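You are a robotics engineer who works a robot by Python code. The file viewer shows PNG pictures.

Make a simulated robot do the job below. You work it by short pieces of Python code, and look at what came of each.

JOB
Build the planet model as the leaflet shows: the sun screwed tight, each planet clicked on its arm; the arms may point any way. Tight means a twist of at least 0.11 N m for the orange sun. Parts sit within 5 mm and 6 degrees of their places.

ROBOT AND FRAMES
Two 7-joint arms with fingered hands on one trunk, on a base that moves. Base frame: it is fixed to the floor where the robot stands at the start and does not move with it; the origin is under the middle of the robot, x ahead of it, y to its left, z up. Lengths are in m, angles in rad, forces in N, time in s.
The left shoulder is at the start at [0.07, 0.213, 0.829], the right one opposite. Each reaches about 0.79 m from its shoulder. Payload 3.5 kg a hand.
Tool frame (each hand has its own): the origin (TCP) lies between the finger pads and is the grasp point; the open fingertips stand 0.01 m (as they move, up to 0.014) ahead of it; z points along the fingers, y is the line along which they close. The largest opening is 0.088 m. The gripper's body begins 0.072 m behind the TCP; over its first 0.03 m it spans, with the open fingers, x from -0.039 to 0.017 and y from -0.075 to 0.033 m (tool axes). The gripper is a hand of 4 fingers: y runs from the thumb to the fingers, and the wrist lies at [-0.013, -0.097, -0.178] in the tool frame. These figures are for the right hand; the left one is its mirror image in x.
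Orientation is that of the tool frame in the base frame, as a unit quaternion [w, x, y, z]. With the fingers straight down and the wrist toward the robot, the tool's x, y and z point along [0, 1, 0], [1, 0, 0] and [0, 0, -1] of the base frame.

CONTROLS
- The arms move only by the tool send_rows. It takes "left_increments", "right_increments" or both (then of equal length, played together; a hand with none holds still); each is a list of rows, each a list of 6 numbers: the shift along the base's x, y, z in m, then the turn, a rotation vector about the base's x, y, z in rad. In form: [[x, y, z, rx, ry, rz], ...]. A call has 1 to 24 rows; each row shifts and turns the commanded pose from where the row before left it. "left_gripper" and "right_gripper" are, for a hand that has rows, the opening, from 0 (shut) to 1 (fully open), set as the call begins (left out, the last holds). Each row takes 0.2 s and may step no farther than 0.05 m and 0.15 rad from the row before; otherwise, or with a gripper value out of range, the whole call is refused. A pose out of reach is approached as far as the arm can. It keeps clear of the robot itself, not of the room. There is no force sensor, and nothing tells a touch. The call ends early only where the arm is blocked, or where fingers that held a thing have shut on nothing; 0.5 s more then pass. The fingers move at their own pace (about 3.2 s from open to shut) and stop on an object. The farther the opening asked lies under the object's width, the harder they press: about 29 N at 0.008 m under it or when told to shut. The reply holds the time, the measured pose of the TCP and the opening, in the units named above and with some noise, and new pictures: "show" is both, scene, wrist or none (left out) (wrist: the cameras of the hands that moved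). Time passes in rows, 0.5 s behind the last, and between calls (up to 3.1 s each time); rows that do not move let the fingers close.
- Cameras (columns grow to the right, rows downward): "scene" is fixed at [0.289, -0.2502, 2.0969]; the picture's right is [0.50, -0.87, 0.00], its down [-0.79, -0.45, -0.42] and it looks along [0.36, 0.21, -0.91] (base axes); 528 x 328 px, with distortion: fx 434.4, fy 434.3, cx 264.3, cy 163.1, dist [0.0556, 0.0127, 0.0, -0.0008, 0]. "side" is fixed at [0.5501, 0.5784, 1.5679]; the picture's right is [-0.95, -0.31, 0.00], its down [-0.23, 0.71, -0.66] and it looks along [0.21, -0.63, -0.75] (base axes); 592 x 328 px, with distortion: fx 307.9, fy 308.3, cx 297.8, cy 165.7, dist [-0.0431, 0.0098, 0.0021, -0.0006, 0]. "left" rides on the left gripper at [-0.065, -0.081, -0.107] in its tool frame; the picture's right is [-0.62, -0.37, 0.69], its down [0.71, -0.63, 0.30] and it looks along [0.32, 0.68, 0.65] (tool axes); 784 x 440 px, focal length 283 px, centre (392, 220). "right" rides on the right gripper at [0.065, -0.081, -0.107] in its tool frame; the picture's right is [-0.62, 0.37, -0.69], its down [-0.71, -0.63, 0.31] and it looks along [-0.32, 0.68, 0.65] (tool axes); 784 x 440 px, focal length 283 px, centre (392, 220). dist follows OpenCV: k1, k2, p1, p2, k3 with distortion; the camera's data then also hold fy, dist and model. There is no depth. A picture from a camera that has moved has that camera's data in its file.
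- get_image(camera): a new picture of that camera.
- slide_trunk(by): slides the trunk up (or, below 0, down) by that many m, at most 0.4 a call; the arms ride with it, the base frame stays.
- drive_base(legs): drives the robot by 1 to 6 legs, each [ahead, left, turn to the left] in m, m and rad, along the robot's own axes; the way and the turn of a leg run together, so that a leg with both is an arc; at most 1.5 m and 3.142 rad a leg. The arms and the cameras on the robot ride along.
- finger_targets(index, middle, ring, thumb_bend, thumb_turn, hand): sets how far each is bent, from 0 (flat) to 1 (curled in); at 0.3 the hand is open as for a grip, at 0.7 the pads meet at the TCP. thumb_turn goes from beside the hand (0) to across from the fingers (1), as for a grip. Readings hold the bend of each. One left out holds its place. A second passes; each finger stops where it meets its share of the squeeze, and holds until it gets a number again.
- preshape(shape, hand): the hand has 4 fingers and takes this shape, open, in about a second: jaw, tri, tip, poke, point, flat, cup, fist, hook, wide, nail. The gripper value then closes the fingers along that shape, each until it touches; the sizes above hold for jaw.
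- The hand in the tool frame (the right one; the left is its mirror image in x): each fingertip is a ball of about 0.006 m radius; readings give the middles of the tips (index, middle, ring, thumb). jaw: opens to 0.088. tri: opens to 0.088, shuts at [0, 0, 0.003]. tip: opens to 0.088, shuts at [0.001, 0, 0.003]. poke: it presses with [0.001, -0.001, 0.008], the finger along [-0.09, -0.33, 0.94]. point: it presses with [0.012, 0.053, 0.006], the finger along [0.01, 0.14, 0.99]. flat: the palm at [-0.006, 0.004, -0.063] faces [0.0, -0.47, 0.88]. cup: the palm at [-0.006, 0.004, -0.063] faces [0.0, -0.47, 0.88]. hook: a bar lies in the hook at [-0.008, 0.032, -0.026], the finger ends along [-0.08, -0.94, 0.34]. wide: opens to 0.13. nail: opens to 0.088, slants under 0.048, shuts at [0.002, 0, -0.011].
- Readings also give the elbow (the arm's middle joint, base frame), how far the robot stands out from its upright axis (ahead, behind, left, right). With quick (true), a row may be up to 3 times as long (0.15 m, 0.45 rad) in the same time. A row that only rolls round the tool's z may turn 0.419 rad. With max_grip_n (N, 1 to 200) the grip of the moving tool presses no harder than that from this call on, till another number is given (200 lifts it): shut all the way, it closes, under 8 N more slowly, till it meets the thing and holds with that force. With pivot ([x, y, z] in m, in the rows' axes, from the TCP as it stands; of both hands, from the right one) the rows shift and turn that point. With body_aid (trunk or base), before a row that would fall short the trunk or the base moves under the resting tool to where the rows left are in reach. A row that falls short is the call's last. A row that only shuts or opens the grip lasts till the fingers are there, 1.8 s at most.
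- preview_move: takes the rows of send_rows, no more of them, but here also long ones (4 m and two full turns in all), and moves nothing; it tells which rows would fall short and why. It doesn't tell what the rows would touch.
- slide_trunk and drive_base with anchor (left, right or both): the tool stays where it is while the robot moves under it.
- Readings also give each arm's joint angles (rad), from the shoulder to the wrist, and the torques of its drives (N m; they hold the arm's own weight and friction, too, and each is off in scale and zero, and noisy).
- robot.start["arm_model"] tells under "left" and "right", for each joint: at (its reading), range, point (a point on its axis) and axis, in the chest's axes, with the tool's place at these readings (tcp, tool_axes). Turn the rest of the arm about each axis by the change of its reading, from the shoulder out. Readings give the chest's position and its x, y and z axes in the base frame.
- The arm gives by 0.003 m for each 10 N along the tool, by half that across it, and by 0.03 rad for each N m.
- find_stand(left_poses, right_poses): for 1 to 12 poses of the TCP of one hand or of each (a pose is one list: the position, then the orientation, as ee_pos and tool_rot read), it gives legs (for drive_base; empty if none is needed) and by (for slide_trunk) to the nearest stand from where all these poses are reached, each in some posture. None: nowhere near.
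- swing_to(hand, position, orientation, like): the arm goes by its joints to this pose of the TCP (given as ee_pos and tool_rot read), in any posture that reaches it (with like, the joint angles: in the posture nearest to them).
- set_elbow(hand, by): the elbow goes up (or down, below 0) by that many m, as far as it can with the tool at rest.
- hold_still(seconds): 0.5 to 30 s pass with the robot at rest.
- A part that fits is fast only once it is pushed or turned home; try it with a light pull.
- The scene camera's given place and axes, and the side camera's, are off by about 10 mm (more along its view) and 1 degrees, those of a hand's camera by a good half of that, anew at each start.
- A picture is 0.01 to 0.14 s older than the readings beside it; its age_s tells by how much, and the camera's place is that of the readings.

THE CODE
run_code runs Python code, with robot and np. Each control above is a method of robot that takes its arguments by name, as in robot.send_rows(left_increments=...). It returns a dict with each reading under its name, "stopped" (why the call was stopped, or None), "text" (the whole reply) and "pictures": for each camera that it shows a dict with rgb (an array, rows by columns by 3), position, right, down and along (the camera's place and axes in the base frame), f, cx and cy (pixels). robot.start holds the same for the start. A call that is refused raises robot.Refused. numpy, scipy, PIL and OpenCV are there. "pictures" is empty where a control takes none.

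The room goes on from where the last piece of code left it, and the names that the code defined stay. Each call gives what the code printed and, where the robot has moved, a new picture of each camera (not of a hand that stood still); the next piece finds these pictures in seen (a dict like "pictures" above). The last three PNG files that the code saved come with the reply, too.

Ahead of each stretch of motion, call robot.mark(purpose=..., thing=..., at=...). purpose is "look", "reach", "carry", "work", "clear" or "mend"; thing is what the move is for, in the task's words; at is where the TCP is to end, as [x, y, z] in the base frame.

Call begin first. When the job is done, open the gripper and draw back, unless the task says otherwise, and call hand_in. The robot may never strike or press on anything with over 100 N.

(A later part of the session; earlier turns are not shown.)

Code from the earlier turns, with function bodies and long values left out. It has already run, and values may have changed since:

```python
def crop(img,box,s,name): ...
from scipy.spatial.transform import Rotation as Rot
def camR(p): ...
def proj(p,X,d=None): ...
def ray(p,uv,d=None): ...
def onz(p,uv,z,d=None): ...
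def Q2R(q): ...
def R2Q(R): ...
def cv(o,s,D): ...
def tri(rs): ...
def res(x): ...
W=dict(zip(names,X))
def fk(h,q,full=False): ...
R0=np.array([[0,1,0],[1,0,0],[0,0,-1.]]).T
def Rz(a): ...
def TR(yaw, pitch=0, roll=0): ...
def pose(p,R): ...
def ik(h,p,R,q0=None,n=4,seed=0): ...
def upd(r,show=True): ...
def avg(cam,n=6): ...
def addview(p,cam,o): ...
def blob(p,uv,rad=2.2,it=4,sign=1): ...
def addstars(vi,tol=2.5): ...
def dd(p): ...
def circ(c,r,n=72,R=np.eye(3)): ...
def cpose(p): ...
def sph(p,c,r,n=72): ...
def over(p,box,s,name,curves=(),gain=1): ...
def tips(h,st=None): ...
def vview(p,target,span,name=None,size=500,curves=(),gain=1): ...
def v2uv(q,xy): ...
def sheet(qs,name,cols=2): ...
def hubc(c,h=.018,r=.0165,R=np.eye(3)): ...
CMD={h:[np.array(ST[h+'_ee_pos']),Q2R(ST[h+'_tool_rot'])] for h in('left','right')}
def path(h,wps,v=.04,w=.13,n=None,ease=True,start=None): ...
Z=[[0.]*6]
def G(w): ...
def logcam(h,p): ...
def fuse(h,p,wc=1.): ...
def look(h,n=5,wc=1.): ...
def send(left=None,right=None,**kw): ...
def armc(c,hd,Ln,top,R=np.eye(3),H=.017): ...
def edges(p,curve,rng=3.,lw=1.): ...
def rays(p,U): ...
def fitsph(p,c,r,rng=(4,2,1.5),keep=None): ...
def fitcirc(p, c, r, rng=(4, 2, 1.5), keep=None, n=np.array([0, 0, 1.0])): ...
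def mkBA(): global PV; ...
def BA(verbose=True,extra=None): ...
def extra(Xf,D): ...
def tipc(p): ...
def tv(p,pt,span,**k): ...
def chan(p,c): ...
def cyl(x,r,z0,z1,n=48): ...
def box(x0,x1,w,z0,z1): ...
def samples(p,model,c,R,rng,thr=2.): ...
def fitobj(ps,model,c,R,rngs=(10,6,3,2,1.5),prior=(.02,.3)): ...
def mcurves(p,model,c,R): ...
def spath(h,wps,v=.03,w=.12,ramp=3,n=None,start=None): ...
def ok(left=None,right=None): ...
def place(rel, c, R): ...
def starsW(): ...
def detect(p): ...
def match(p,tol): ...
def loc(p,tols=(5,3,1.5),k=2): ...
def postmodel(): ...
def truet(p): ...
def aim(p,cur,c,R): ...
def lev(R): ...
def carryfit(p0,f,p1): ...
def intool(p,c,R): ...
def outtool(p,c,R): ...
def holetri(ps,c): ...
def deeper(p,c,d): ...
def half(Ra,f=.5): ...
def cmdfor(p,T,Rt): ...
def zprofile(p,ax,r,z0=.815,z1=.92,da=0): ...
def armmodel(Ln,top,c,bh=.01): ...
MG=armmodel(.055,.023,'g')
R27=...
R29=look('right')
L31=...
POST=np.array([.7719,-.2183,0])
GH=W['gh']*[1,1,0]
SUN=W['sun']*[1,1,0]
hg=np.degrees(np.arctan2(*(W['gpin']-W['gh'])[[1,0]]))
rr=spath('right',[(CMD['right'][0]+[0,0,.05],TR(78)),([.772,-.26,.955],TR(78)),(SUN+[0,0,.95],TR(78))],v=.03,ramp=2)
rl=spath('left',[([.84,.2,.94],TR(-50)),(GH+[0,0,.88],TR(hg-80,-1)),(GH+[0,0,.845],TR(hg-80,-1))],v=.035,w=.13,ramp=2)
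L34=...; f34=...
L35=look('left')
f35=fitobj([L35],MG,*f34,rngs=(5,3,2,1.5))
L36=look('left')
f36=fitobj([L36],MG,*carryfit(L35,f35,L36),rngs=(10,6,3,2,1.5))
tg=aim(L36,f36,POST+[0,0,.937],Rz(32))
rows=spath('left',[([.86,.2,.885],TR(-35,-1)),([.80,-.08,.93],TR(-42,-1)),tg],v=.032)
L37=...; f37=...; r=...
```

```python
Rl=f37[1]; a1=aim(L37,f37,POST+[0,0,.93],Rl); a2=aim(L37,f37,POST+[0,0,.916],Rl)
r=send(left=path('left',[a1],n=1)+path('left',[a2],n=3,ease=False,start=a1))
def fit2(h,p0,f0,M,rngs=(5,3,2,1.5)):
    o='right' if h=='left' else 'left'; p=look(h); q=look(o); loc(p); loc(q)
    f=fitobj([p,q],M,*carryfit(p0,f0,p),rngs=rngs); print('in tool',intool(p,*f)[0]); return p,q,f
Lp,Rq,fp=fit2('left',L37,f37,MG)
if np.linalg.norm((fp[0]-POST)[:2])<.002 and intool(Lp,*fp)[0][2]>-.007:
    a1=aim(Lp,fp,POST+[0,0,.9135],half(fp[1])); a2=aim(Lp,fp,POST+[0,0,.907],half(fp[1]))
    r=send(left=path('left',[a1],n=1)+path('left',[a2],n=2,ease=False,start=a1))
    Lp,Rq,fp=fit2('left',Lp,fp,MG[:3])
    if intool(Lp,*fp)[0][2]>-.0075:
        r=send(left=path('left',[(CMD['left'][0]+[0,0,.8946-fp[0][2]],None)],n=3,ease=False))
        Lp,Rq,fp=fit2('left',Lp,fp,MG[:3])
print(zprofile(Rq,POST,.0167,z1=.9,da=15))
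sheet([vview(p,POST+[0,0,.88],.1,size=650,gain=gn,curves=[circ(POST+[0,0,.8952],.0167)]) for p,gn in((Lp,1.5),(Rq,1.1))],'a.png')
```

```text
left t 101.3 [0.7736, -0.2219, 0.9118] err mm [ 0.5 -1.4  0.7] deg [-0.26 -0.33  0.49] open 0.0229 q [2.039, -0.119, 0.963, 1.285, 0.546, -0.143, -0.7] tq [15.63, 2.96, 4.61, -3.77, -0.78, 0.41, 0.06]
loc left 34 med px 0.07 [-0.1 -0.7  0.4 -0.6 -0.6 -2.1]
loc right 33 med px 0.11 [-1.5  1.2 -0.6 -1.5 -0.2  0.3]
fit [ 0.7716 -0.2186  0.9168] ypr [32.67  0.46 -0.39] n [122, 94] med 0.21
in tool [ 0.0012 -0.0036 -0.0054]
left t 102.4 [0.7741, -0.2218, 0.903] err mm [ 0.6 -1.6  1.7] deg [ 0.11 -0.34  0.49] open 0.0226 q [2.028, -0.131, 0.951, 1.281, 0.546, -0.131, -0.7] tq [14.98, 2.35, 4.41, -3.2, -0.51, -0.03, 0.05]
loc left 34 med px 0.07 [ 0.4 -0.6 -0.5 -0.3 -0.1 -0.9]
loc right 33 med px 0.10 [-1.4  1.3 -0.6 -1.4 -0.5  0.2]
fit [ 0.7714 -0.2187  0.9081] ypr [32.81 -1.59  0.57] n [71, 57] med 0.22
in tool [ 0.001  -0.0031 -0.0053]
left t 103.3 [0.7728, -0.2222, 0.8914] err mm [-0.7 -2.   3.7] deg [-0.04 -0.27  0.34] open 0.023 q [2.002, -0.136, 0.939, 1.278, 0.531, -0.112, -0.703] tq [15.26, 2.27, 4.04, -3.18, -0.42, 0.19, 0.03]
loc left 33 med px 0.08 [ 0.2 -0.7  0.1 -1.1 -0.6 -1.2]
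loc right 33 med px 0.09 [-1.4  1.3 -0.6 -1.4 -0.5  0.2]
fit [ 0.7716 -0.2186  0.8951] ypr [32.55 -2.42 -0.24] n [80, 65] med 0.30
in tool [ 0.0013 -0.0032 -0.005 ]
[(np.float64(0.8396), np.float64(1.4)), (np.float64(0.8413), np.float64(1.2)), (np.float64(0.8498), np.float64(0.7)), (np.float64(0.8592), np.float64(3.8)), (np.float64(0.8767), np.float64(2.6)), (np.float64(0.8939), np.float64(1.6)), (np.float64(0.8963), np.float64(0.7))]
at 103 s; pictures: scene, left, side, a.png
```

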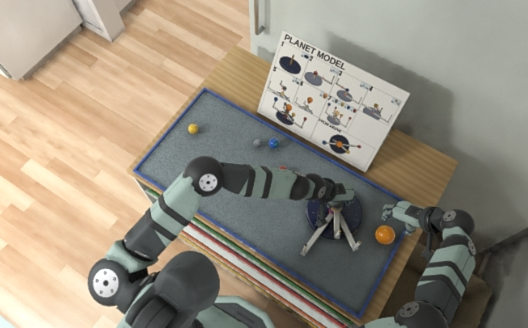

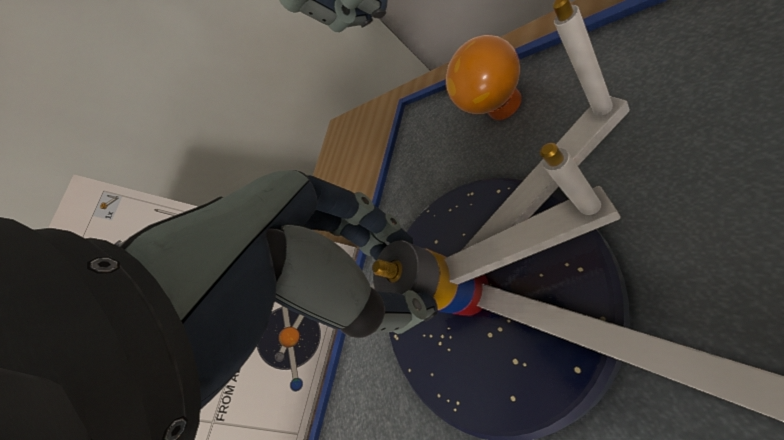

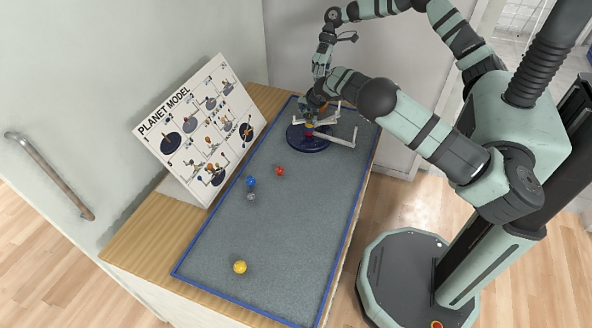

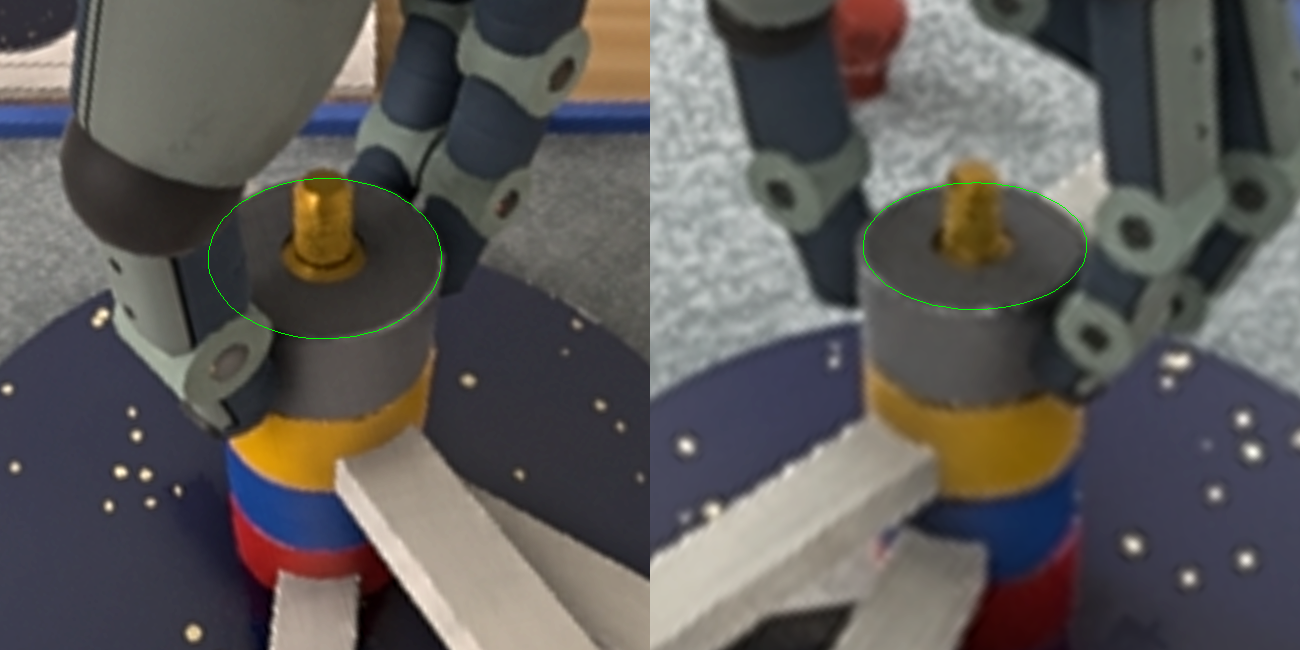

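```python
robot.mark(purpose='clear',thing='grey arm',at=[.742,-.155,.86])
r=send(left=Z,lg=G(.05))
POST=np.array([.7718,-.2184,0]); HP=POST+Rz(115)@[.069,0,0]; RH=TR(-65,-25)
rl=spath('left',[(CMD['left'][0]+[0,0,.04],None),([.752,-.175,.935],TR(-55,-10)),(HP+Rz(115)@[.012,0,0]+[0,0,.895],TR(-63,-22)),(HP+Rz(115)@[.006,0,0]+[0,0,.868],RH)],v=.02,w=.1,ramp=2)
rr=spath('right',[(SUN+[0,0,.885],TR(85,-1))],v=.012,ramp=2)
print(len(rl),len(rr))
robot.mark(purpose='reach',thing='orange sun',at=[SUN[0],SUN[1],.846])
if ok(rl,rr):
    r=send(left=rl,right=rr,rg=G(.074)); print(r['right_fingertips'],r['left_elbow'])
    L40=look('left'); R40=look('right'); loc(L40); loc(R40)
    c,uv,r_,e=fitsph(R40,W['sun'],.0272,rng=(5,3,1.5)); print(c,r_,e,onz(R40,uv,.8454,dd(R40)),truet(R40)[0])
    sheet([vview(R40,W['sun'],.12,size=600,curves=[sph(R40,c,.0272)]),vview(L40,POST+[0,0,.88],.16,size=600,gain=1.5)],'a.png')
```

```text
left t 104.9 [0.7739, -0.2217, 0.8917] err mm [ 0.4 -1.5  4. ] deg [ 0.07 -0.23  0.45] open 0.0516 q [2.002, -0.136, 0.937, 1.279, 0.531, -0.11, -0.703] tq [15.54, 2.44, 4.26, -4.1, -0.67, 0.32, 0.03]
10 7
left t 107.3 [0.7414, -0.1488, 0.8688] err mm [1.3 1.6 0.8] deg [-0.13 -0.28  0.01] open 0.0512 q [1.829, 0.408, 0.848, 1.719, -0.145, 0.058, -1.379] tq [14.75, -0.97, 6.24, -1.66, -1.4, 0.05, 0.05]
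right t 107.3 [0.7713, -0.3806, 0.8863] err mm [-0.6 -1.8  1.3] deg [-0.29  0.51  0.3 ] open 0.0766 q [2.07, 0.576, 0.19, 1.126, -0.408, -1.087, -1.525] tq [19.78, -2.54, 2.51, -4.94, -0.75, -0.06, 0.01]
[[0.0086, 0.0434, 0.0037], [-0.0074, 0.043, 0.0029], [-0.0204, -0.0066, -0.0451], [-0.0002, -0.0442, 0.0036]] [0.5574, 0.2188, 1.1505]
loc left 30 med px 0.07 [-0.   1.  -1.6 -0.5 -0.8 -0.7]
loc right 27 med px 0.10 [-1.6  1.7  0.  -2.8 -0.3  0.7]
[ 0.772  -0.3775  0.8437] 0.0269438769444985 0.09663481688643118 [ 0.7712 -0.3784  0.8454] [ 0.7723 -0.3815  0.8841]
at 107 s; pictures: scene, right, left, side, a.png
```

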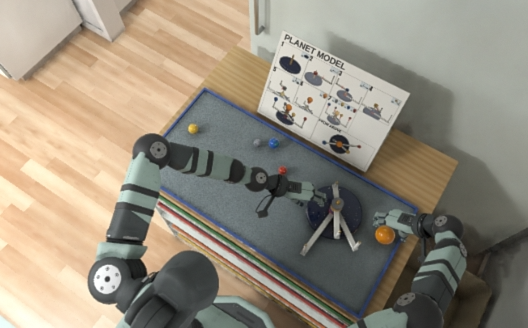

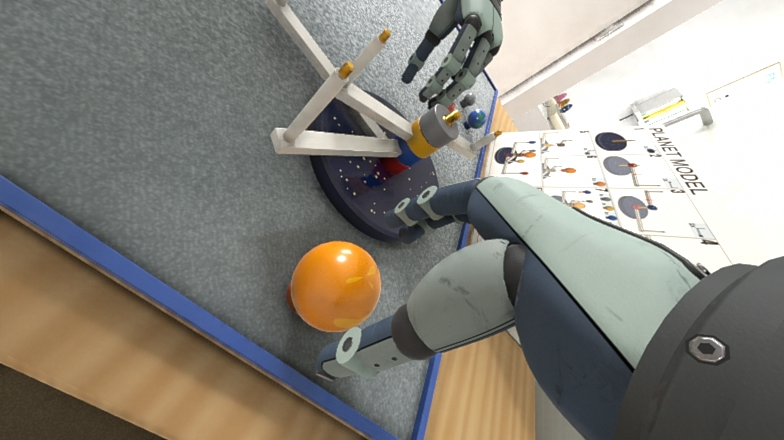

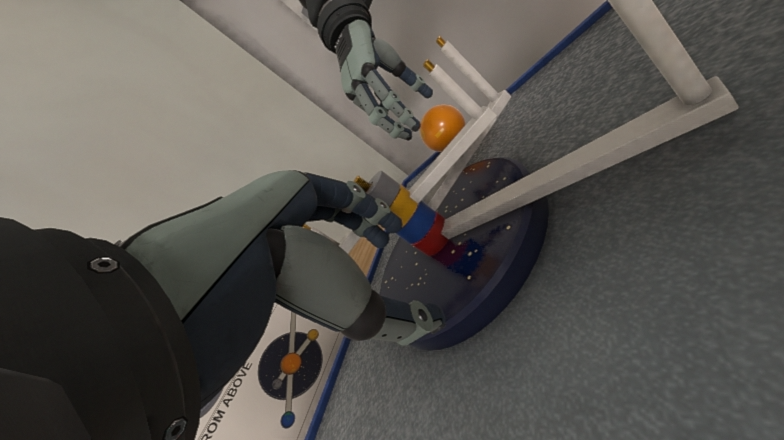

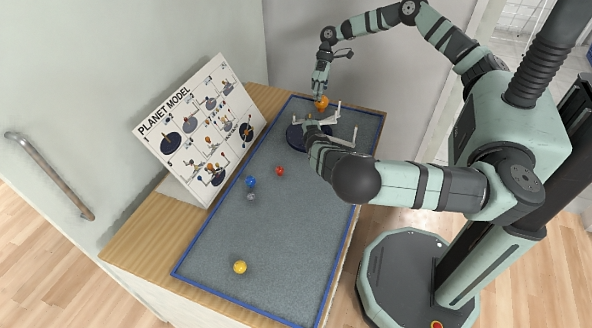

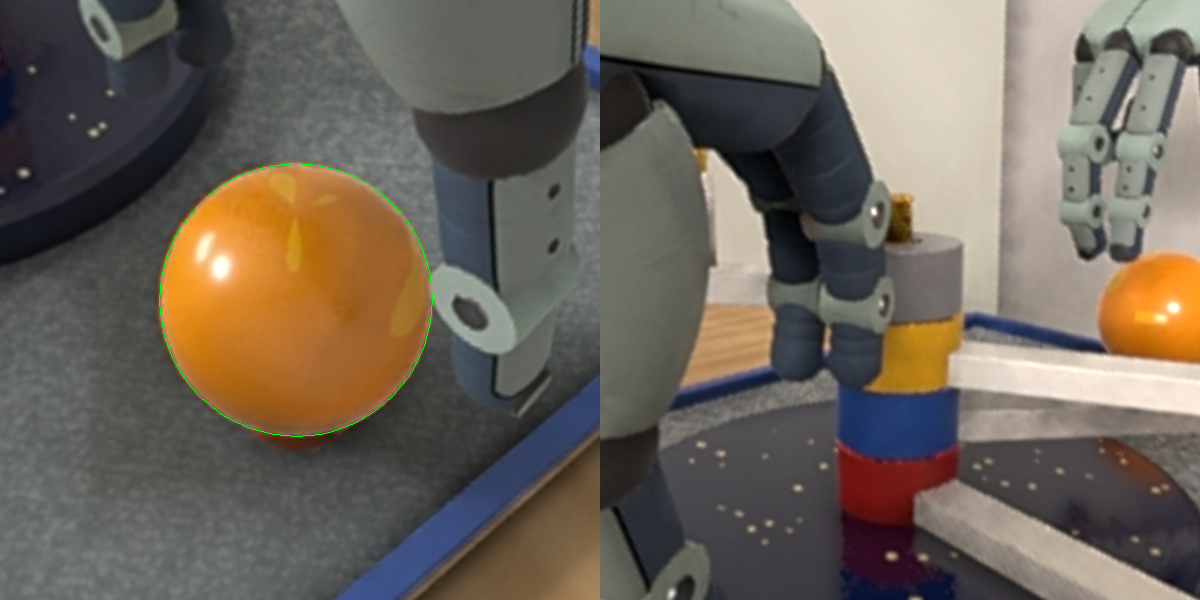

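```python
robot.mark(purpose='reach',thing='base of the planet model',at=[HP[0],HP[1],.83])
r=upd(robot.preshape(shape='poke',hand='left'),False); print(r['left_fingertips'],r['left_bend'])
tp=np.array(r['left_fingertips']); print((tp@RH.T))
SUNC=np.array([.7715,-.3782,.845])
zc=.8232+.0065-(RH@tp[0])[2]; print(zc)
tl=cmdfor(L40,HP-(RH@tp[0])*[1,1,0]+[0,0,zc-.001],RH)
tr=cmdfor(R40,SUNC+[0,0,.0015]+TR(85)@[0,.001,0],TR(85,-1))
robot.mark(purpose='reach',thing='orange sun',at=[SUN[0],SUN[1],.846])
if (tp@RH.T)[1:,2].min()>(RH@tp[0])[2]+.003:
    r=send(left=spath('left',[tl],n=7,ramp=3),right=spath('right',[tr],n=7,ramp=3),rg=G(.068)); print(r['left_fingertips'])
    r=send(right=Z,rg=0,max_grip_n=10); print(r['right_fingertips'])
    L41=look('left'); R41=look('right'); loc(L41); loc(R41); print(truet(L41)[0],truet(R41)[0])
    c,uv,r_,e=fitsph(R41,SUNC,.027,rng=(6,3,1.5)); print(c,r_,e)
    sheet([vview(R41,SUNC,.12,size=600,curves=[sph(R41,c,.027)]),vview(L41,SUNC,.12,size=600,gain=1.5)],'a.png')
```

```text
[[-0.0003, 0.003, 0.0032], [0.008, -0.0026, -0.0359], [0.0209, -0.0059, -0.0407], [-0.011, 0.001, -0.0301]] [0.69, 0.91, 0.91, 1.0, 0.91]
[[ 0.0014 -0.0038 -0.0016]
 [-0.0002  0.0193  0.0314]
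 [ 0.0094  0.0293  0.0344]
 [-0.015   0.0061  0.0277]]
0.8313323301332952
left t 110.8 [0.741, -0.1541, 0.8336] err mm [0.3 0.3 3.7] deg [-0.29 -0.34  0.31] open 0.0 q [1.738, 0.368, 0.822, 1.658, -0.201, 0.077, -1.419] tq [13.7, -0.19, 4.68, -0.5, -0.83, -0.11, 0.01]
right t 110.8 [0.7724, -0.3759, 0.8483] err mm [ 1.2 -1.4  0.9] deg [-0.04  0.24  0.26] open 0.0701 q [1.979, 0.576, 0.204, 1.11, -0.433, -1.023, -1.553] tq [18.83, -1.87, 2.57, -5.23, -0.74, -0.14, 0.02]
[[-0.0015, -0.001, 0.0015], [0.0077, -0.0034, -0.0393], [0.0214, -0.0064, -0.0467], [-0.0055, -0.0032, -0.0343]]
right t 113.3 [0.7722, -0.3758, 0.8482] err mm [ 1.  -1.3  0.8] deg [-0.14  0.36  0.15] open 0.0426 q [1.979, 0.576, 0.204, 1.11, -0.433, -1.023, -1.553] tq [19.78, -2.18, 2.59, -5.05, -0.83, -0.09, 0.01]
[[0.0074, 0.0266, 0.0038], [-0.0072, 0.0245, 0.0028], [-0.0213, -0.0061, -0.0502], [-0.0005, -0.0315, 0.0022]]
loc left 11 med px 0.14 [ 1.2  1.1 -2.8 -1.  -1.4 -1.3]
loc right 27 med px 0.11 [-0.4  0.4  0.2  0.5 -0.6 -1.2]
[ 0.7385 -0.1517  0.8309] [ 0.772  -0.3758  0.8474]
[ 0.7706 -0.3769  0.8465] 0.027164016683482034 0.16586492264723812
at 113 s; pictures: scene, right, left, side, a.png
```

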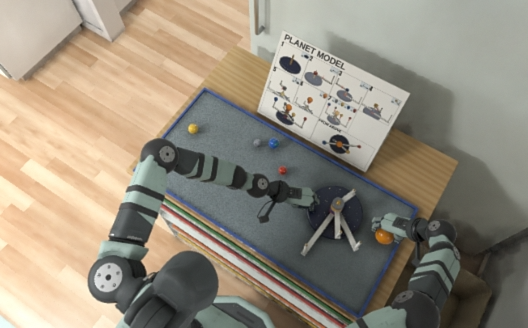

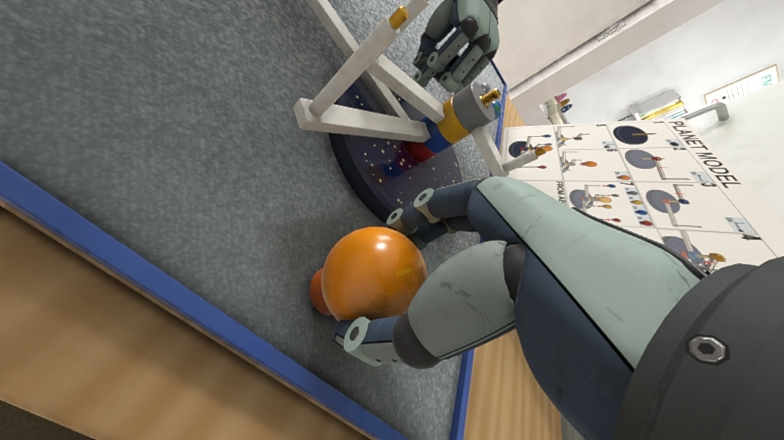

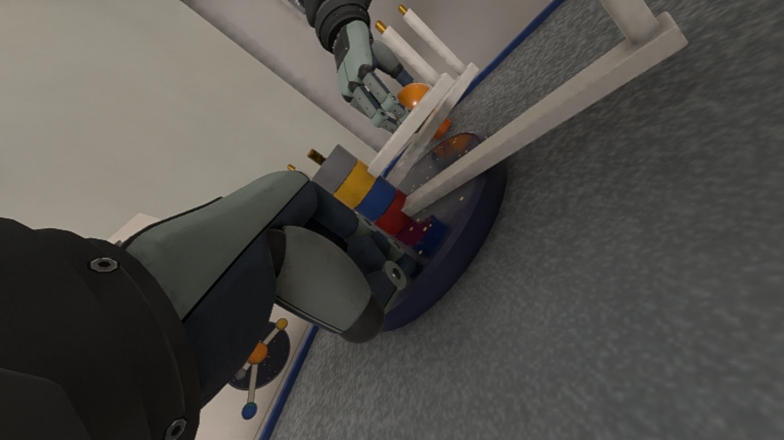

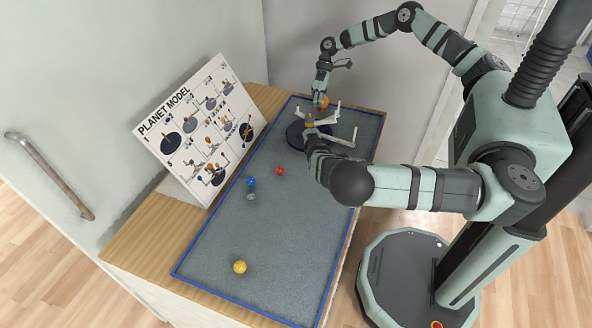

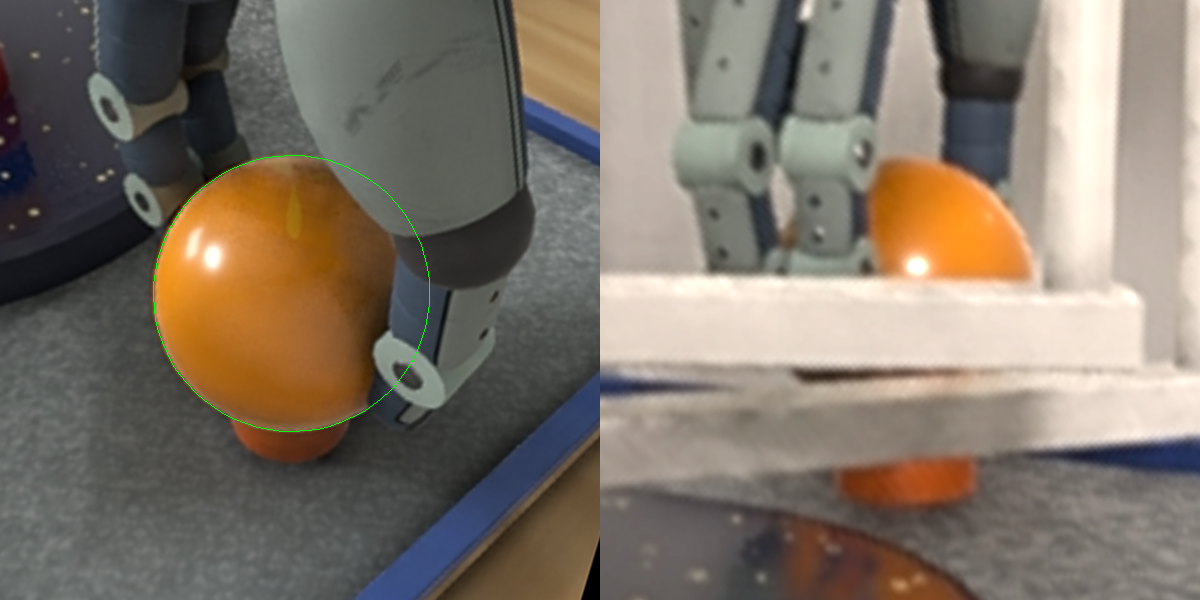

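```python
def ball(r,n=6000):
    i=np.arange(n)+.5; z=1-2*i/n; a=i*np.pi*(3-5**.5); s=np.sqrt(1-z*z); return r*np.c_[s*np.cos(a),s*np.sin(a),z]
def pmodel(r,rc,h,c): return [(ball(r),c,0),(cyl(0,rc,-h,-r*.7),c,0)]
for rc,h in((.013,.040),(.0135,.040),(.013,.041)):
    fs=fitobj([R27,R29,L37,R40],pmodel(.027,rc,h,'o'),SUNC,np.eye(3),rngs=(3,2,1.5),prior=(.02,.05))
MS=pmodel(.027,.013,.040,'o')
sheet([vview(p,SUNC-[0,0,.01],.09,size=450,gain=gn,curves=mcurves(p,MS,fs[0],np.eye(3))) for p,gn in((R27,1),(L37,1.5),(L31,1.5))],'b.png',3)
robot.mark(purpose='carry',thing='orange sun',at=[.772,-.218,.947])
r=send(right=spath('right',[(CMD['right'][0]+[0,0,.02],None)],v=.008,ramp=2)); print(r['right_fingertips'])
R42=look('right'); loc(R42); f42=fitobj([R42],MS,*carryfit(R41,(c,np.eye(3)),R42),rngs=(6,3,2,1.5),prior=(.02,.05)); a=intool(R42,*f42)[0]; print(a,intool(R41,c,np.eye(3))[0])
if a[2]<.0035:
    f42=(f42[0],np.eye(3)); tg=aim(R42,f42,POST+[0,0,.957],Rz(28))
    rows=spath('right',[([.772,-.365,.93],TR(90,-1)),([.772,-.28,.968],TR(105,-1)),tg],v=.024,w=.1)
    if ok(right=rows):
        r=send(right=rows); print(r['right_fingertips'],r['chest position'])
        R43=look('right'); L43=look('left'); loc(R43); loc(L43)
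        f43=fitobj([R43,L43],MS,*carryfit(R42,f42,R43),rngs=(6,3,2,1.5),prior=(.02,.1)); print(intool(R43,*f43)[0])
        sheet([vview(p,POST+[0,0,.93],.12,gain=gn,size=650,curves=mcurves(p,postmodel(),POST+[0,0,.8265],np.eye(3))+mcurves(p,MS,*f43)) for p,gn in((R43,1.1),(L43,1.6))],'a.png')
```

```text
fit [ 0.7712 -0.3775  0.845 ] ypr [ 9.35  0.43 -1.15] n [90, 99, 134, 187] med 0.51
fit [ 0.771  -0.3775  0.8451] ypr [25.02 -0.2  -1.78] n [91, 101, 141, 188] med 0.50
fit [ 0.771  -0.3775  0.845 ] ypr [-4.2  -1.22 -1.37] n [90, 101, 134, 190] med 0.52
right t 114.5 [0.7717, -0.3771, 0.8691] err mm [ 0.5 -2.6  1.7] deg [-0.14  0.36  0.15] open 0.042 q [2.037, 0.578, 0.188, 1.138, -0.428, -1.042, -1.538] tq [19.77, -2.18, 2.54, -4.99, -0.84, -0.09, 0.0]
[[0.0072, 0.0269, 0.0045], [-0.0072, 0.0245, 0.0028], [-0.0216, -0.0042, -0.055], [-0.0005, -0.0315, 0.0022]]
loc right 25 med px 0.14 [-1.3  0.2 -0.  -0.  -0.2 -1. ]
fit [ 0.7702 -0.3743  0.8647] ypr [-0.25  1.13 -5.54] n [151] med 0.21
[0.0007 0.0018 0.0029] [ 0.0014 -0.0012  0.0009]
right t 117.4 [0.7721, -0.2209, 0.9611] err mm [-1.6 -2.8  1.4] deg [-0.09  0.45 -0.19] open 0.0423 q [2.047, 0.288, 0.45, 0.977, -0.469, -1.37, -1.484] tq [21.74, -0.27, 2.81, -5.16, -0.71, 0.09, 0.0]
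[[0.0072, 0.0269, 0.0045], [-0.0072, 0.0245, 0.0028], [-0.0216, -0.0042, -0.055], [0.0007, -0.0312, 0.004]] [0.2143, -0.0915, 1.0995]
loc right 31 med px 0.15 [-0.4 -0.1 -0.7 -0.1 -0.6 -5.3]
loc left 12 med px 0.18 [ 1.1  1.2 -2.7 -0.5 -0.9 -1.4]
fit [ 0.7706 -0.2199  0.9592] ypr [-33.03  -3.92  -2.79] n [119, 85] med 0.27
[0.002  0.0011 0.0022]
at 117 s; pictures: scene, right, side, b.png, a.png
```

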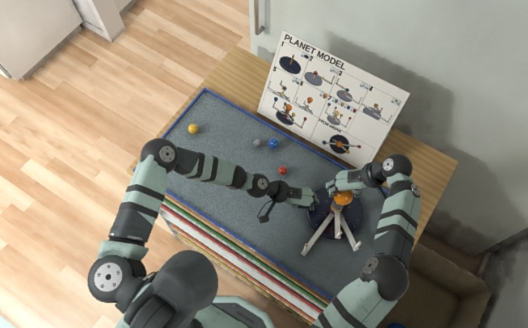

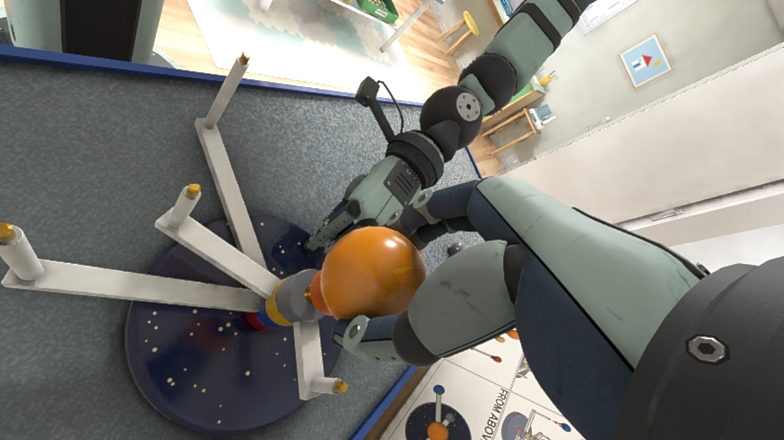

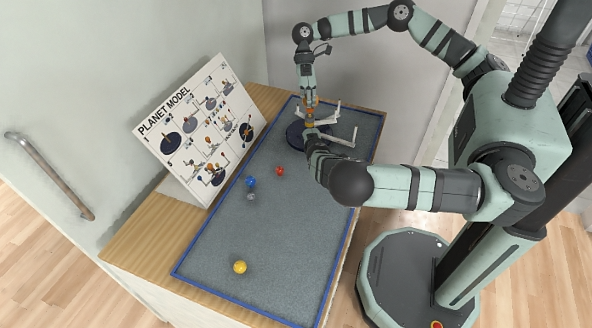

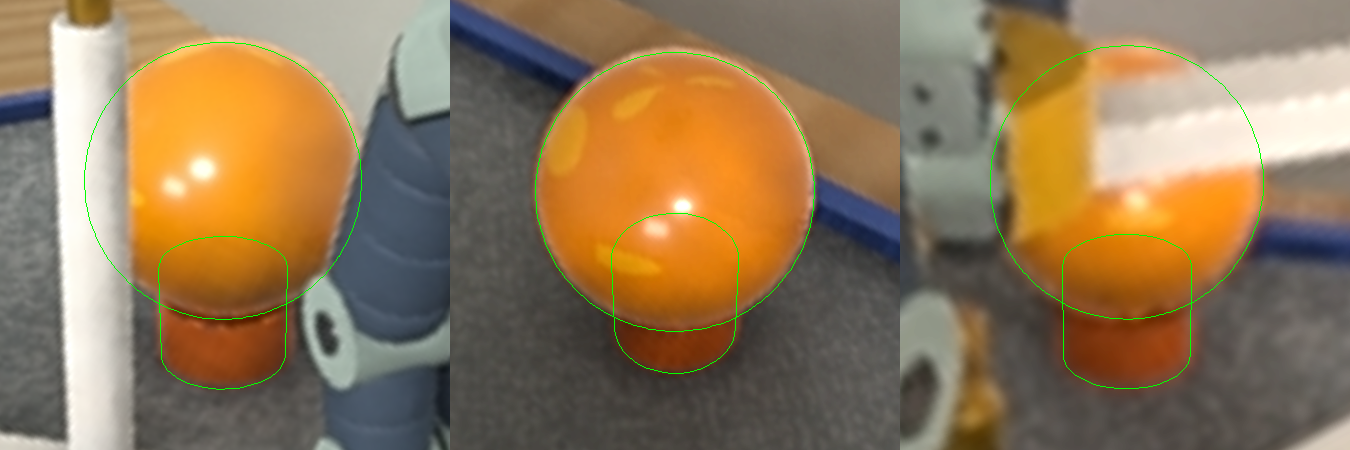

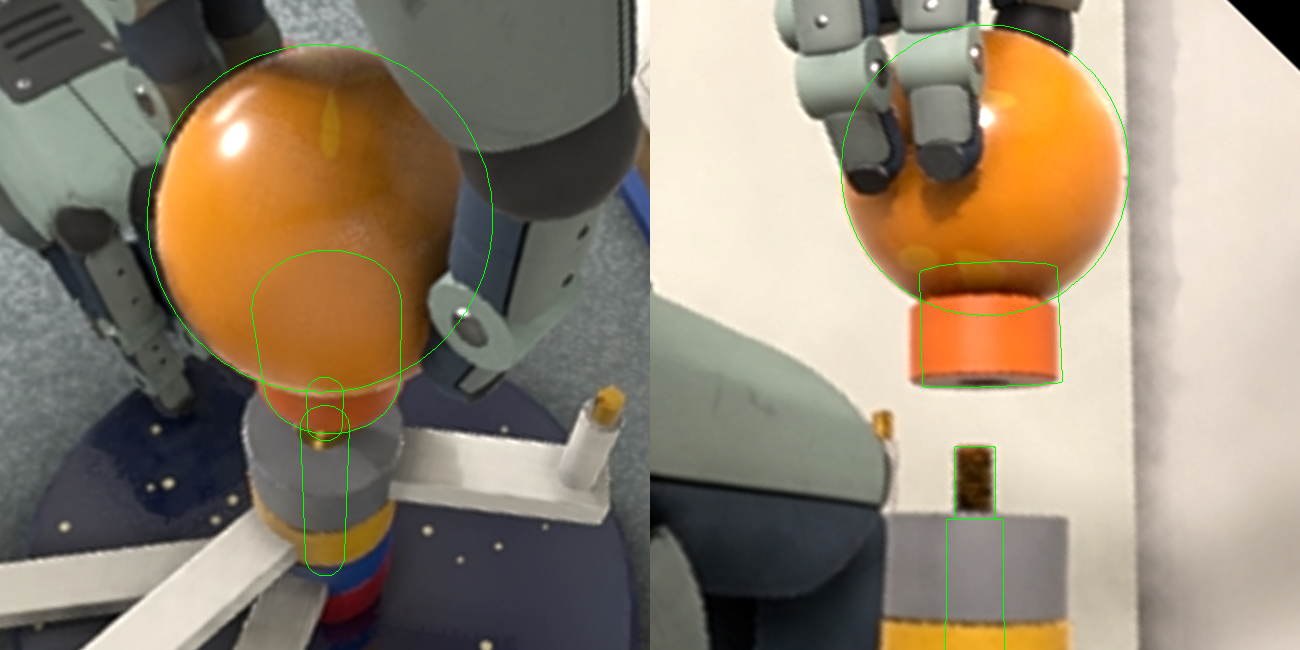

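```python
r=send(right=path('right',[(CMD['right'][0]+[0,.0029,-.009],None)],n=3,ease=False)); print(r['right_fingertips'])
def sunfit(R,L,c0):
    c1,u1,r1,e1=fitsph(R,c0,.0267,rng=(5,3,1.5)); c2,u2,r2,e2=fitsph(L,c0,.0267,rng=(5,3,1.5))
    c=tri([ray(R,u1,dd(R)),ray(L,u2,dd(L))]); print('sun',c,'r',round(r1,4),round(r2,4),'e',round(e1,2),round(e2,2),'in tool',intool(R,c,np.eye(3))[0]); return c
R44=look('right'); L44=look('left'); loc(R44); loc(L44)
c44=sunfit(R44,L44,POST+[0,0,.95])
sheet([vview(p,POST+[0,0,.925],.11,gain=gn,size=700,curves=[np.array([POST+[0,0,.86],POST+[0,0,.99]]),c44]) for p,gn in((R44,1.1),(L44,1.6))],'a.png')
```

```text
right t 118.3 [0.7748, -0.217, 0.9528] err mm [ 1.1 -1.8  2.1] deg [-0.12  0.56 -0.07] open 0.0423 q [2.03, 0.279, 0.447, 0.976, -0.473, -1.353, -1.487] tq [21.83, -0.84, 2.72, -5.53, -0.66, 0.07, 0.01]
[[0.0072, 0.0269, 0.0045], [-0.0072, 0.0245, 0.0028], [-0.0216, -0.0042, -0.055], [0.0007, -0.0312, 0.004]]
loc right 31 med px 0.15 [-0.7 -0.3 -0.6  0.5 -1.6 -3.4]
loc left 11 med px 0.16 [ 1.1  1.2 -2.6 -0.6 -0.8 -1.2]
sun [ 0.7726 -0.2171  0.9504] r 0.0268 0.0266 e 0.3 0.31 in tool [ 0.0013 -0.0001  0.0021]
at 118 s; pictures: scene, right, side, a.png
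```

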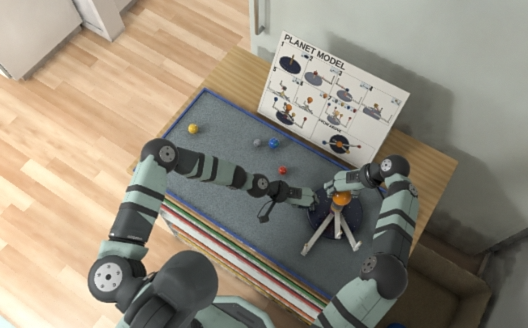

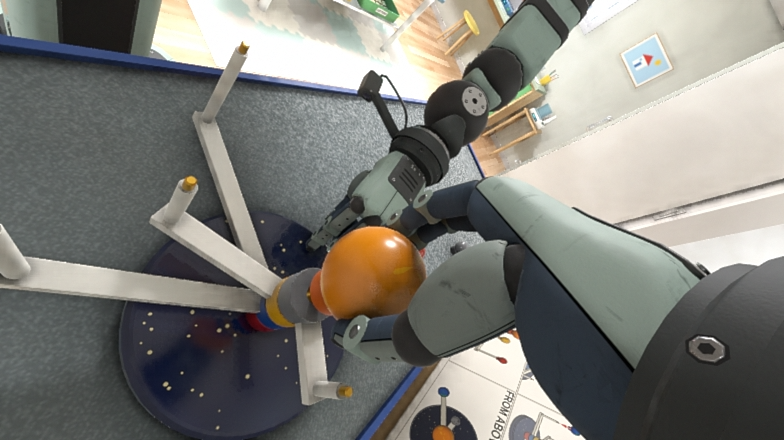

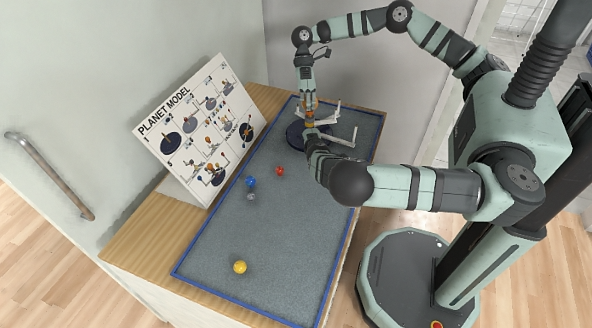

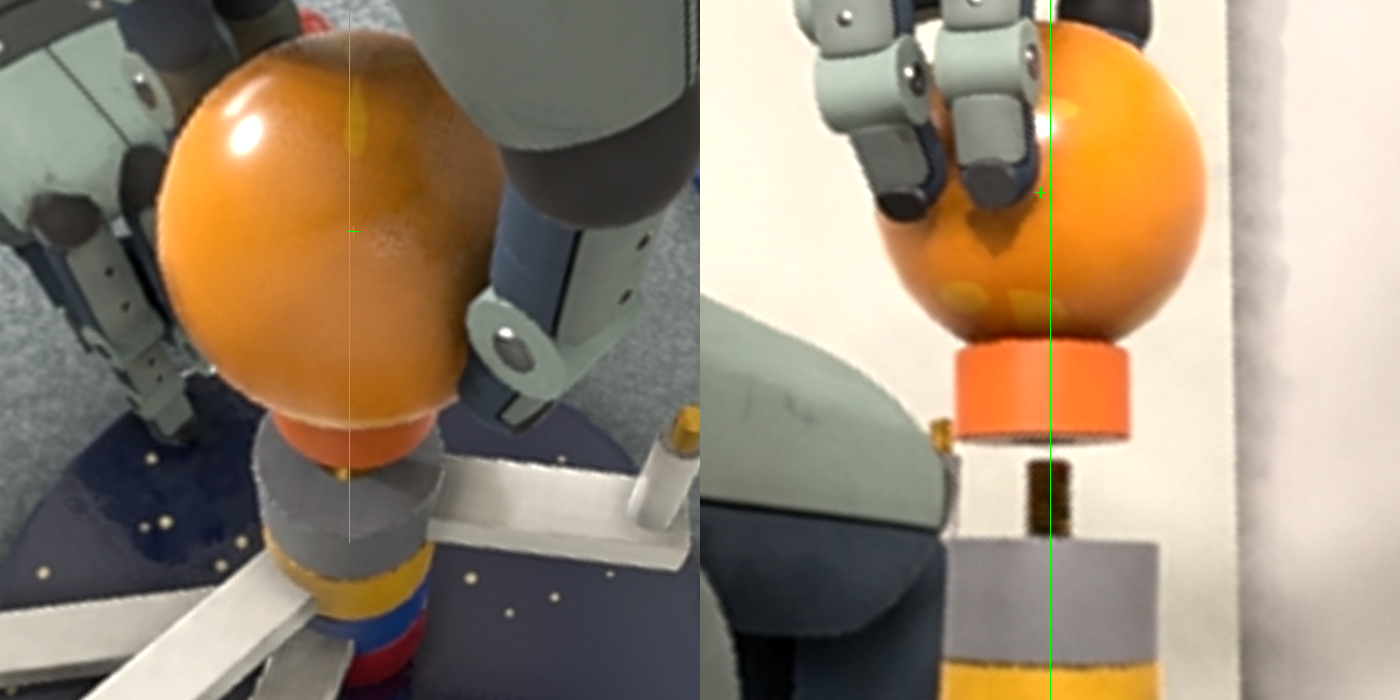

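```python
p0=CMD['right'][0]
r=send(right=[[-.001,-.0004,-.001,0,0,0],[0,0,-.002,0,0,0],[0,0,-.002,0,0,0],[0,0,-.002,0,0,0]]); print(r['right_fingertips'])
def sunlook(c0):
    R=look('right'); L=look('left'); loc(R); loc(L); c=sunfit(R,L,c0); print('TCP',truet(R)[0],zprofile(L,POST,.0135,.885,.93,da=35))
    sheet([vview(p,POST+[0,0,.92],.11,gain=gn,size=600,curves=[np.array([POST+[0,0,.86],POST+[0,0,.99]]),c]) for p,gn in((R,1.1),(L,1.6))],'a.png'); return R,L,c
R45,L45,c45=sunlook(POST+[0,0,.944])
```

```text
right t 119.4 [0.7724, -0.2177, 0.9456] err mm [-0.3 -2.1  1.9] deg [-0.09  0.45 -0.08] open 0.0422 q [2.025, 0.278, 0.433, 0.988, -0.478, -1.333, -1.494] tq [21.47, -0.93, 2.72, -5.8, -0.73, 0.05, -0.01]
[[0.0072, 0.0269, 0.0045], [-0.007, 0.0262, 0.0034], [-0.0216, -0.0042, -0.055], [0.0001, -0.0297, 0.0028]]
loc right 30 med px 0.16 [-0.7 -0.  -0.3  0.2 -1.2 -2.5]
loc left 12 med px 0.16 [ 1.1  1.2 -2.7 -0.6 -0.9 -1.2]
sun [ 0.7719 -0.2176  0.943 ] r 0.0268 0.0265 e 0.21 0.33 in tool [ 0.0008 -0.0002  0.002 ]
TCP [ 0.7726 -0.2171  0.9451] [(np.float64(0.8953), np.float64(7.1)), (np.float64(0.9029), np.float64(9.0)), (np.float64(0.9041), np.float64(3.5)), (np.float64(0.9174), np.float64(7.1)), (np.float64(0.9195), np.float64(1.2)), (np.float64(0.9216), np.float64(1.3)), (np.float64(0.9229), np.float64(1.2)), (np.float64(0.9254), np.float64(0.7)), (np.float64(0.9271), np.float64(0.7))]
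at 119 s; pictures: scene, right, side, a.png
```

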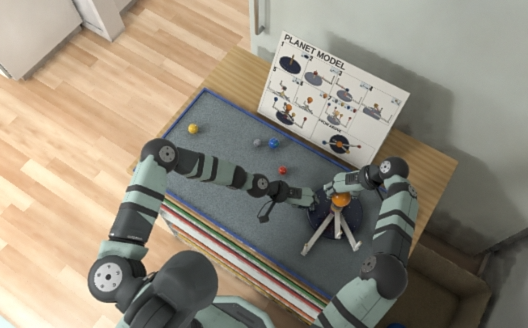

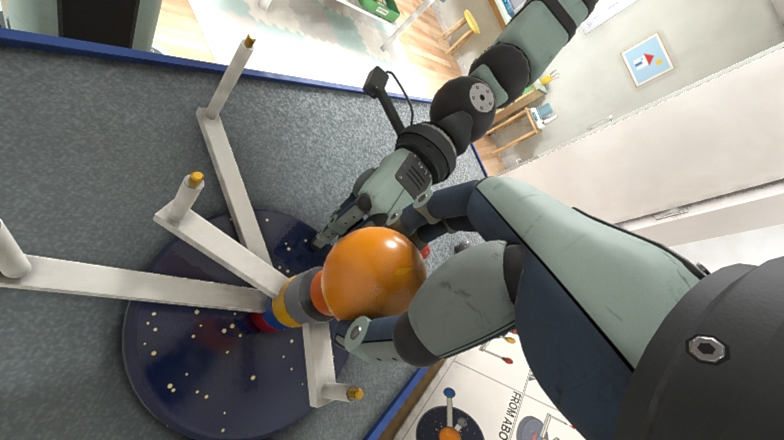

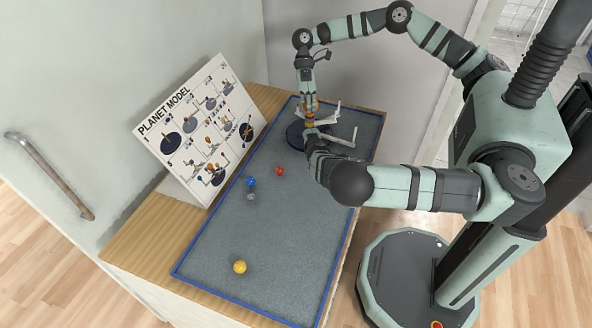

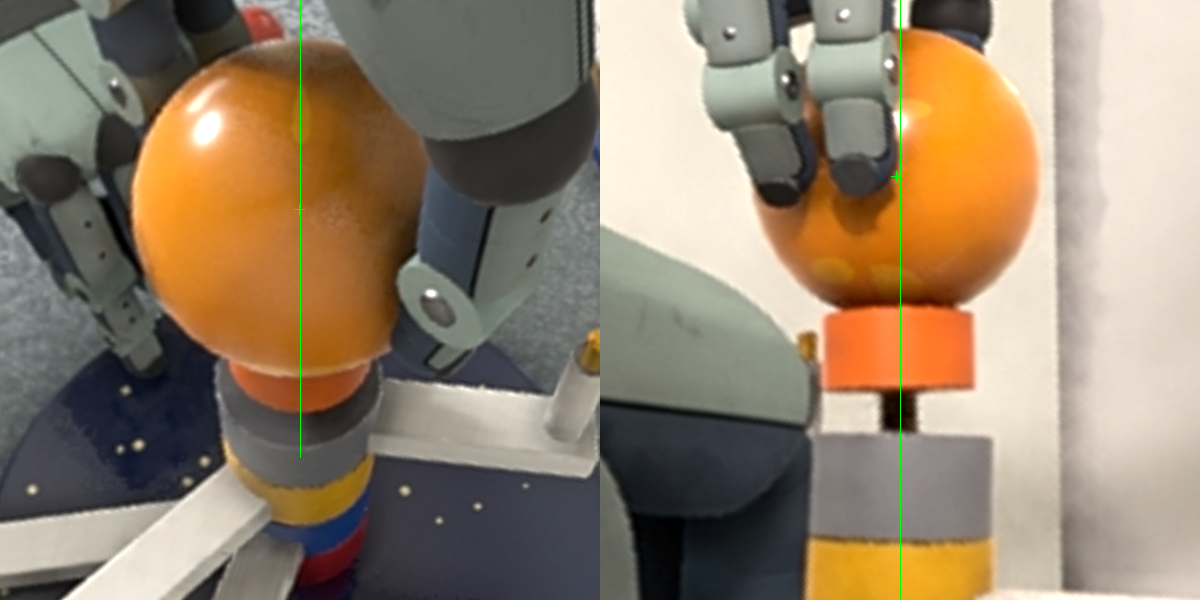

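```python
r=send(right=[[0,0,-.0015,0,0,0],[0,0,-.0015,0,0,0]]); print(r['right_fingertips'])
R46,L46,c46=sunlook(POST+[0,0,.941])
```

```text
right t 120.4 [0.7728, -0.2179, 0.9432] err mm [ 0.1 -2.3  2.5] deg [-0.09  0.45 -0.08] open 0.0418 q [2.019, 0.278, 0.431, 0.988, -0.48, -1.33, -1.497] tq [20.44, -0.85, 2.83, -5.8, -0.55, 0.07, -0.02]
[[0.0072, 0.0269, 0.0045], [-0.007, 0.0262, 0.0034], [-0.0216, -0.0042, -0.055], [0.0001, -0.0297, 0.0028]]
loc right 30 med px 0.16 [-1.  -0.4 -0.7  0.5 -1.3 -1.8]
loc left 12 med px 0.16 [ 1.2  1.2 -2.6 -0.5 -0.9 -1.2]
sun [ 0.7714 -0.2177  0.9406] r 0.0269 0.0265 e 0.24 0.33 in tool [ 0.0012 -0.0001  0.002 ]
TCP [ 0.7725 -0.2172  0.9426] [(np.float64(0.8953), np.float64(6.8)), (np.float64(0.8989), np.float64(0.7)), (np.float64(0.9005), np.float64(10.0)), (np.float64(0.9016), np.float64(3.9)), (np.float64(0.9148), np.float64(7.6)), (np.float64(0.9176), np.float64(1.4)), (np.float64(0.9187), np.float64(1.6)), (np.float64(0.9228), np.float64(0.6)), (np.float64(0.9237), np.float64(0.6)), (np.float64(0.9254), np.float64(0.6))]
at 120 s; pictures: scene, side, a.png
```

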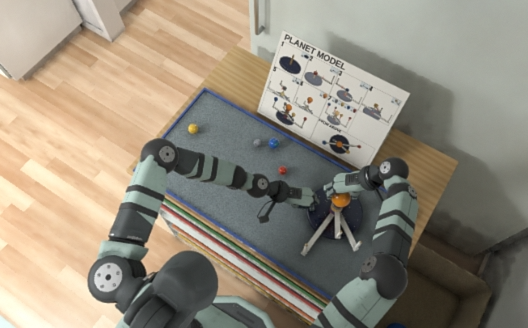

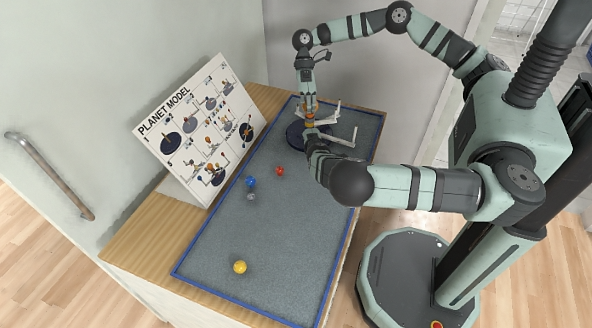

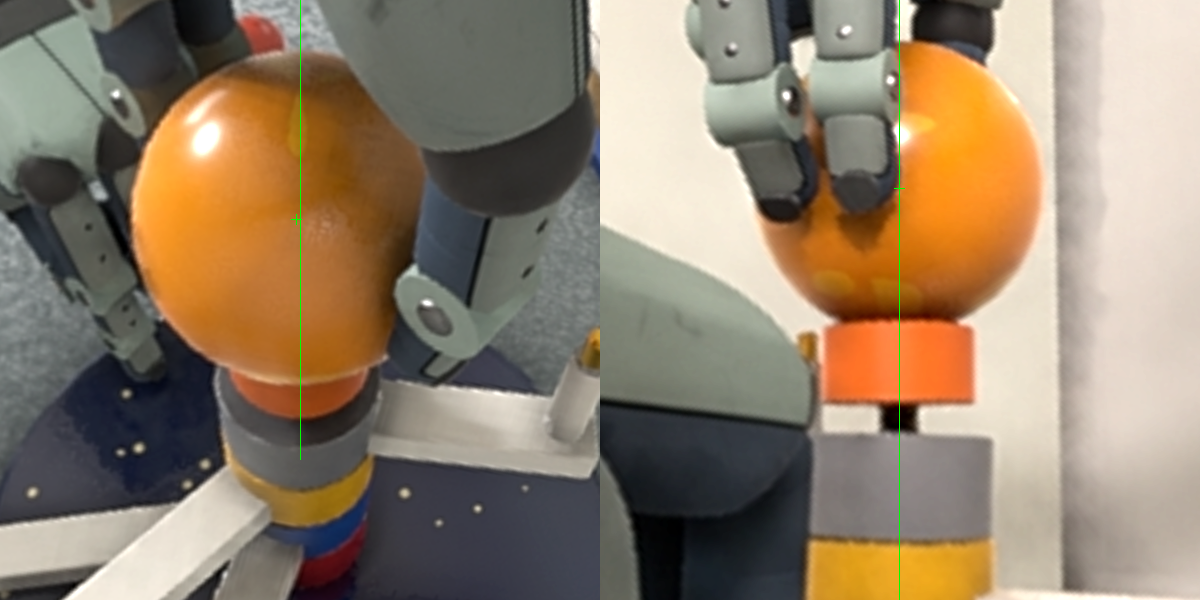

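```python
robot.mark(purpose='work',thing='orange sun',at=[.772,-.218,.938])
def yawof(R): return Rot.from_matrix(R@R0.T).as_euler('ZYX',degrees=True)[0]
def turnrows(p,ang,dz=0,dxy=(0,0),w=.14,n=None,ramp=2):
    off=(truet(p)[0]-POST)*[1,1,0]; c,R=CMD['right']; k=max(2,int(abs(ang)//15))
    return spath('right',[(c+Rz(ang*f)@off-off+np.r_[dxy,dz]*f,Rz(ang*f)@R) for f in np.arange(1,k+1)/k],w=w,ramp=ramp,n=n)
print(yawof(CMD['right'][1]),ok(right=turnrows(R46,-165)))
rows=turnrows(R46,-80,-.0008,(0,-.0005))
if ok(right=rows):
    r=send(right=rows); print(r['right_fingertips'],r['left_joint torques'],r['chest position'])
    R47,L47,c47=sunlook(c46)
```

```text
112.93088448999853 True
right t 123.1 [0.7723, -0.2197, 0.9415] err mm [-0.9 -2.   1.6] deg [ 0.48 -0.24 -0.15] open 0.0418 q [2.435, 0.365, 0.41, 1.801, 0.155, -0.134, -0.705] tq [14.69, -2.05, 3.07, -2.46, -0.68, -0.65, 0.08]
[[0.0072, 0.0269, 0.0045], [-0.007, 0.0262, 0.0034], [-0.0216, -0.0042, -0.055], [0.0001, -0.0297, 0.0028]] [14.11, -0.78, 5.42, -1.0, -0.96, 0.07, 0.02] [0.2146, -0.0898, 1.0989]
loc right 33 med px 0.07 [-0.3  0.  -0.3  3.2 -1.6 -2.8]
loc left 12 med px 0.16 [ 1.1  1.2 -2.5 -0.5 -0.8 -1.3]
sun [ 0.7716 -0.2176  0.9405] r 0.0266 0.0265 e 0.41 0.19 in tool [ 0.0014 -0.0005  0.0012]
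TCP [ 0.7728 -0.2185  0.9417] [(np.float64(0.8953), np.float64(7.4)), (np.float64(0.9001), np.float64(10.3)), (np.float64(0.9013), np.float64(4.2)), (np.float64(0.9147), np.float64(7.8)), (np.float64(0.9186), np.float64(1.8)), (np.float64(0.9234), np.float64(0.7))]
at 123 s; pictures: scene, right, side, a.png
```

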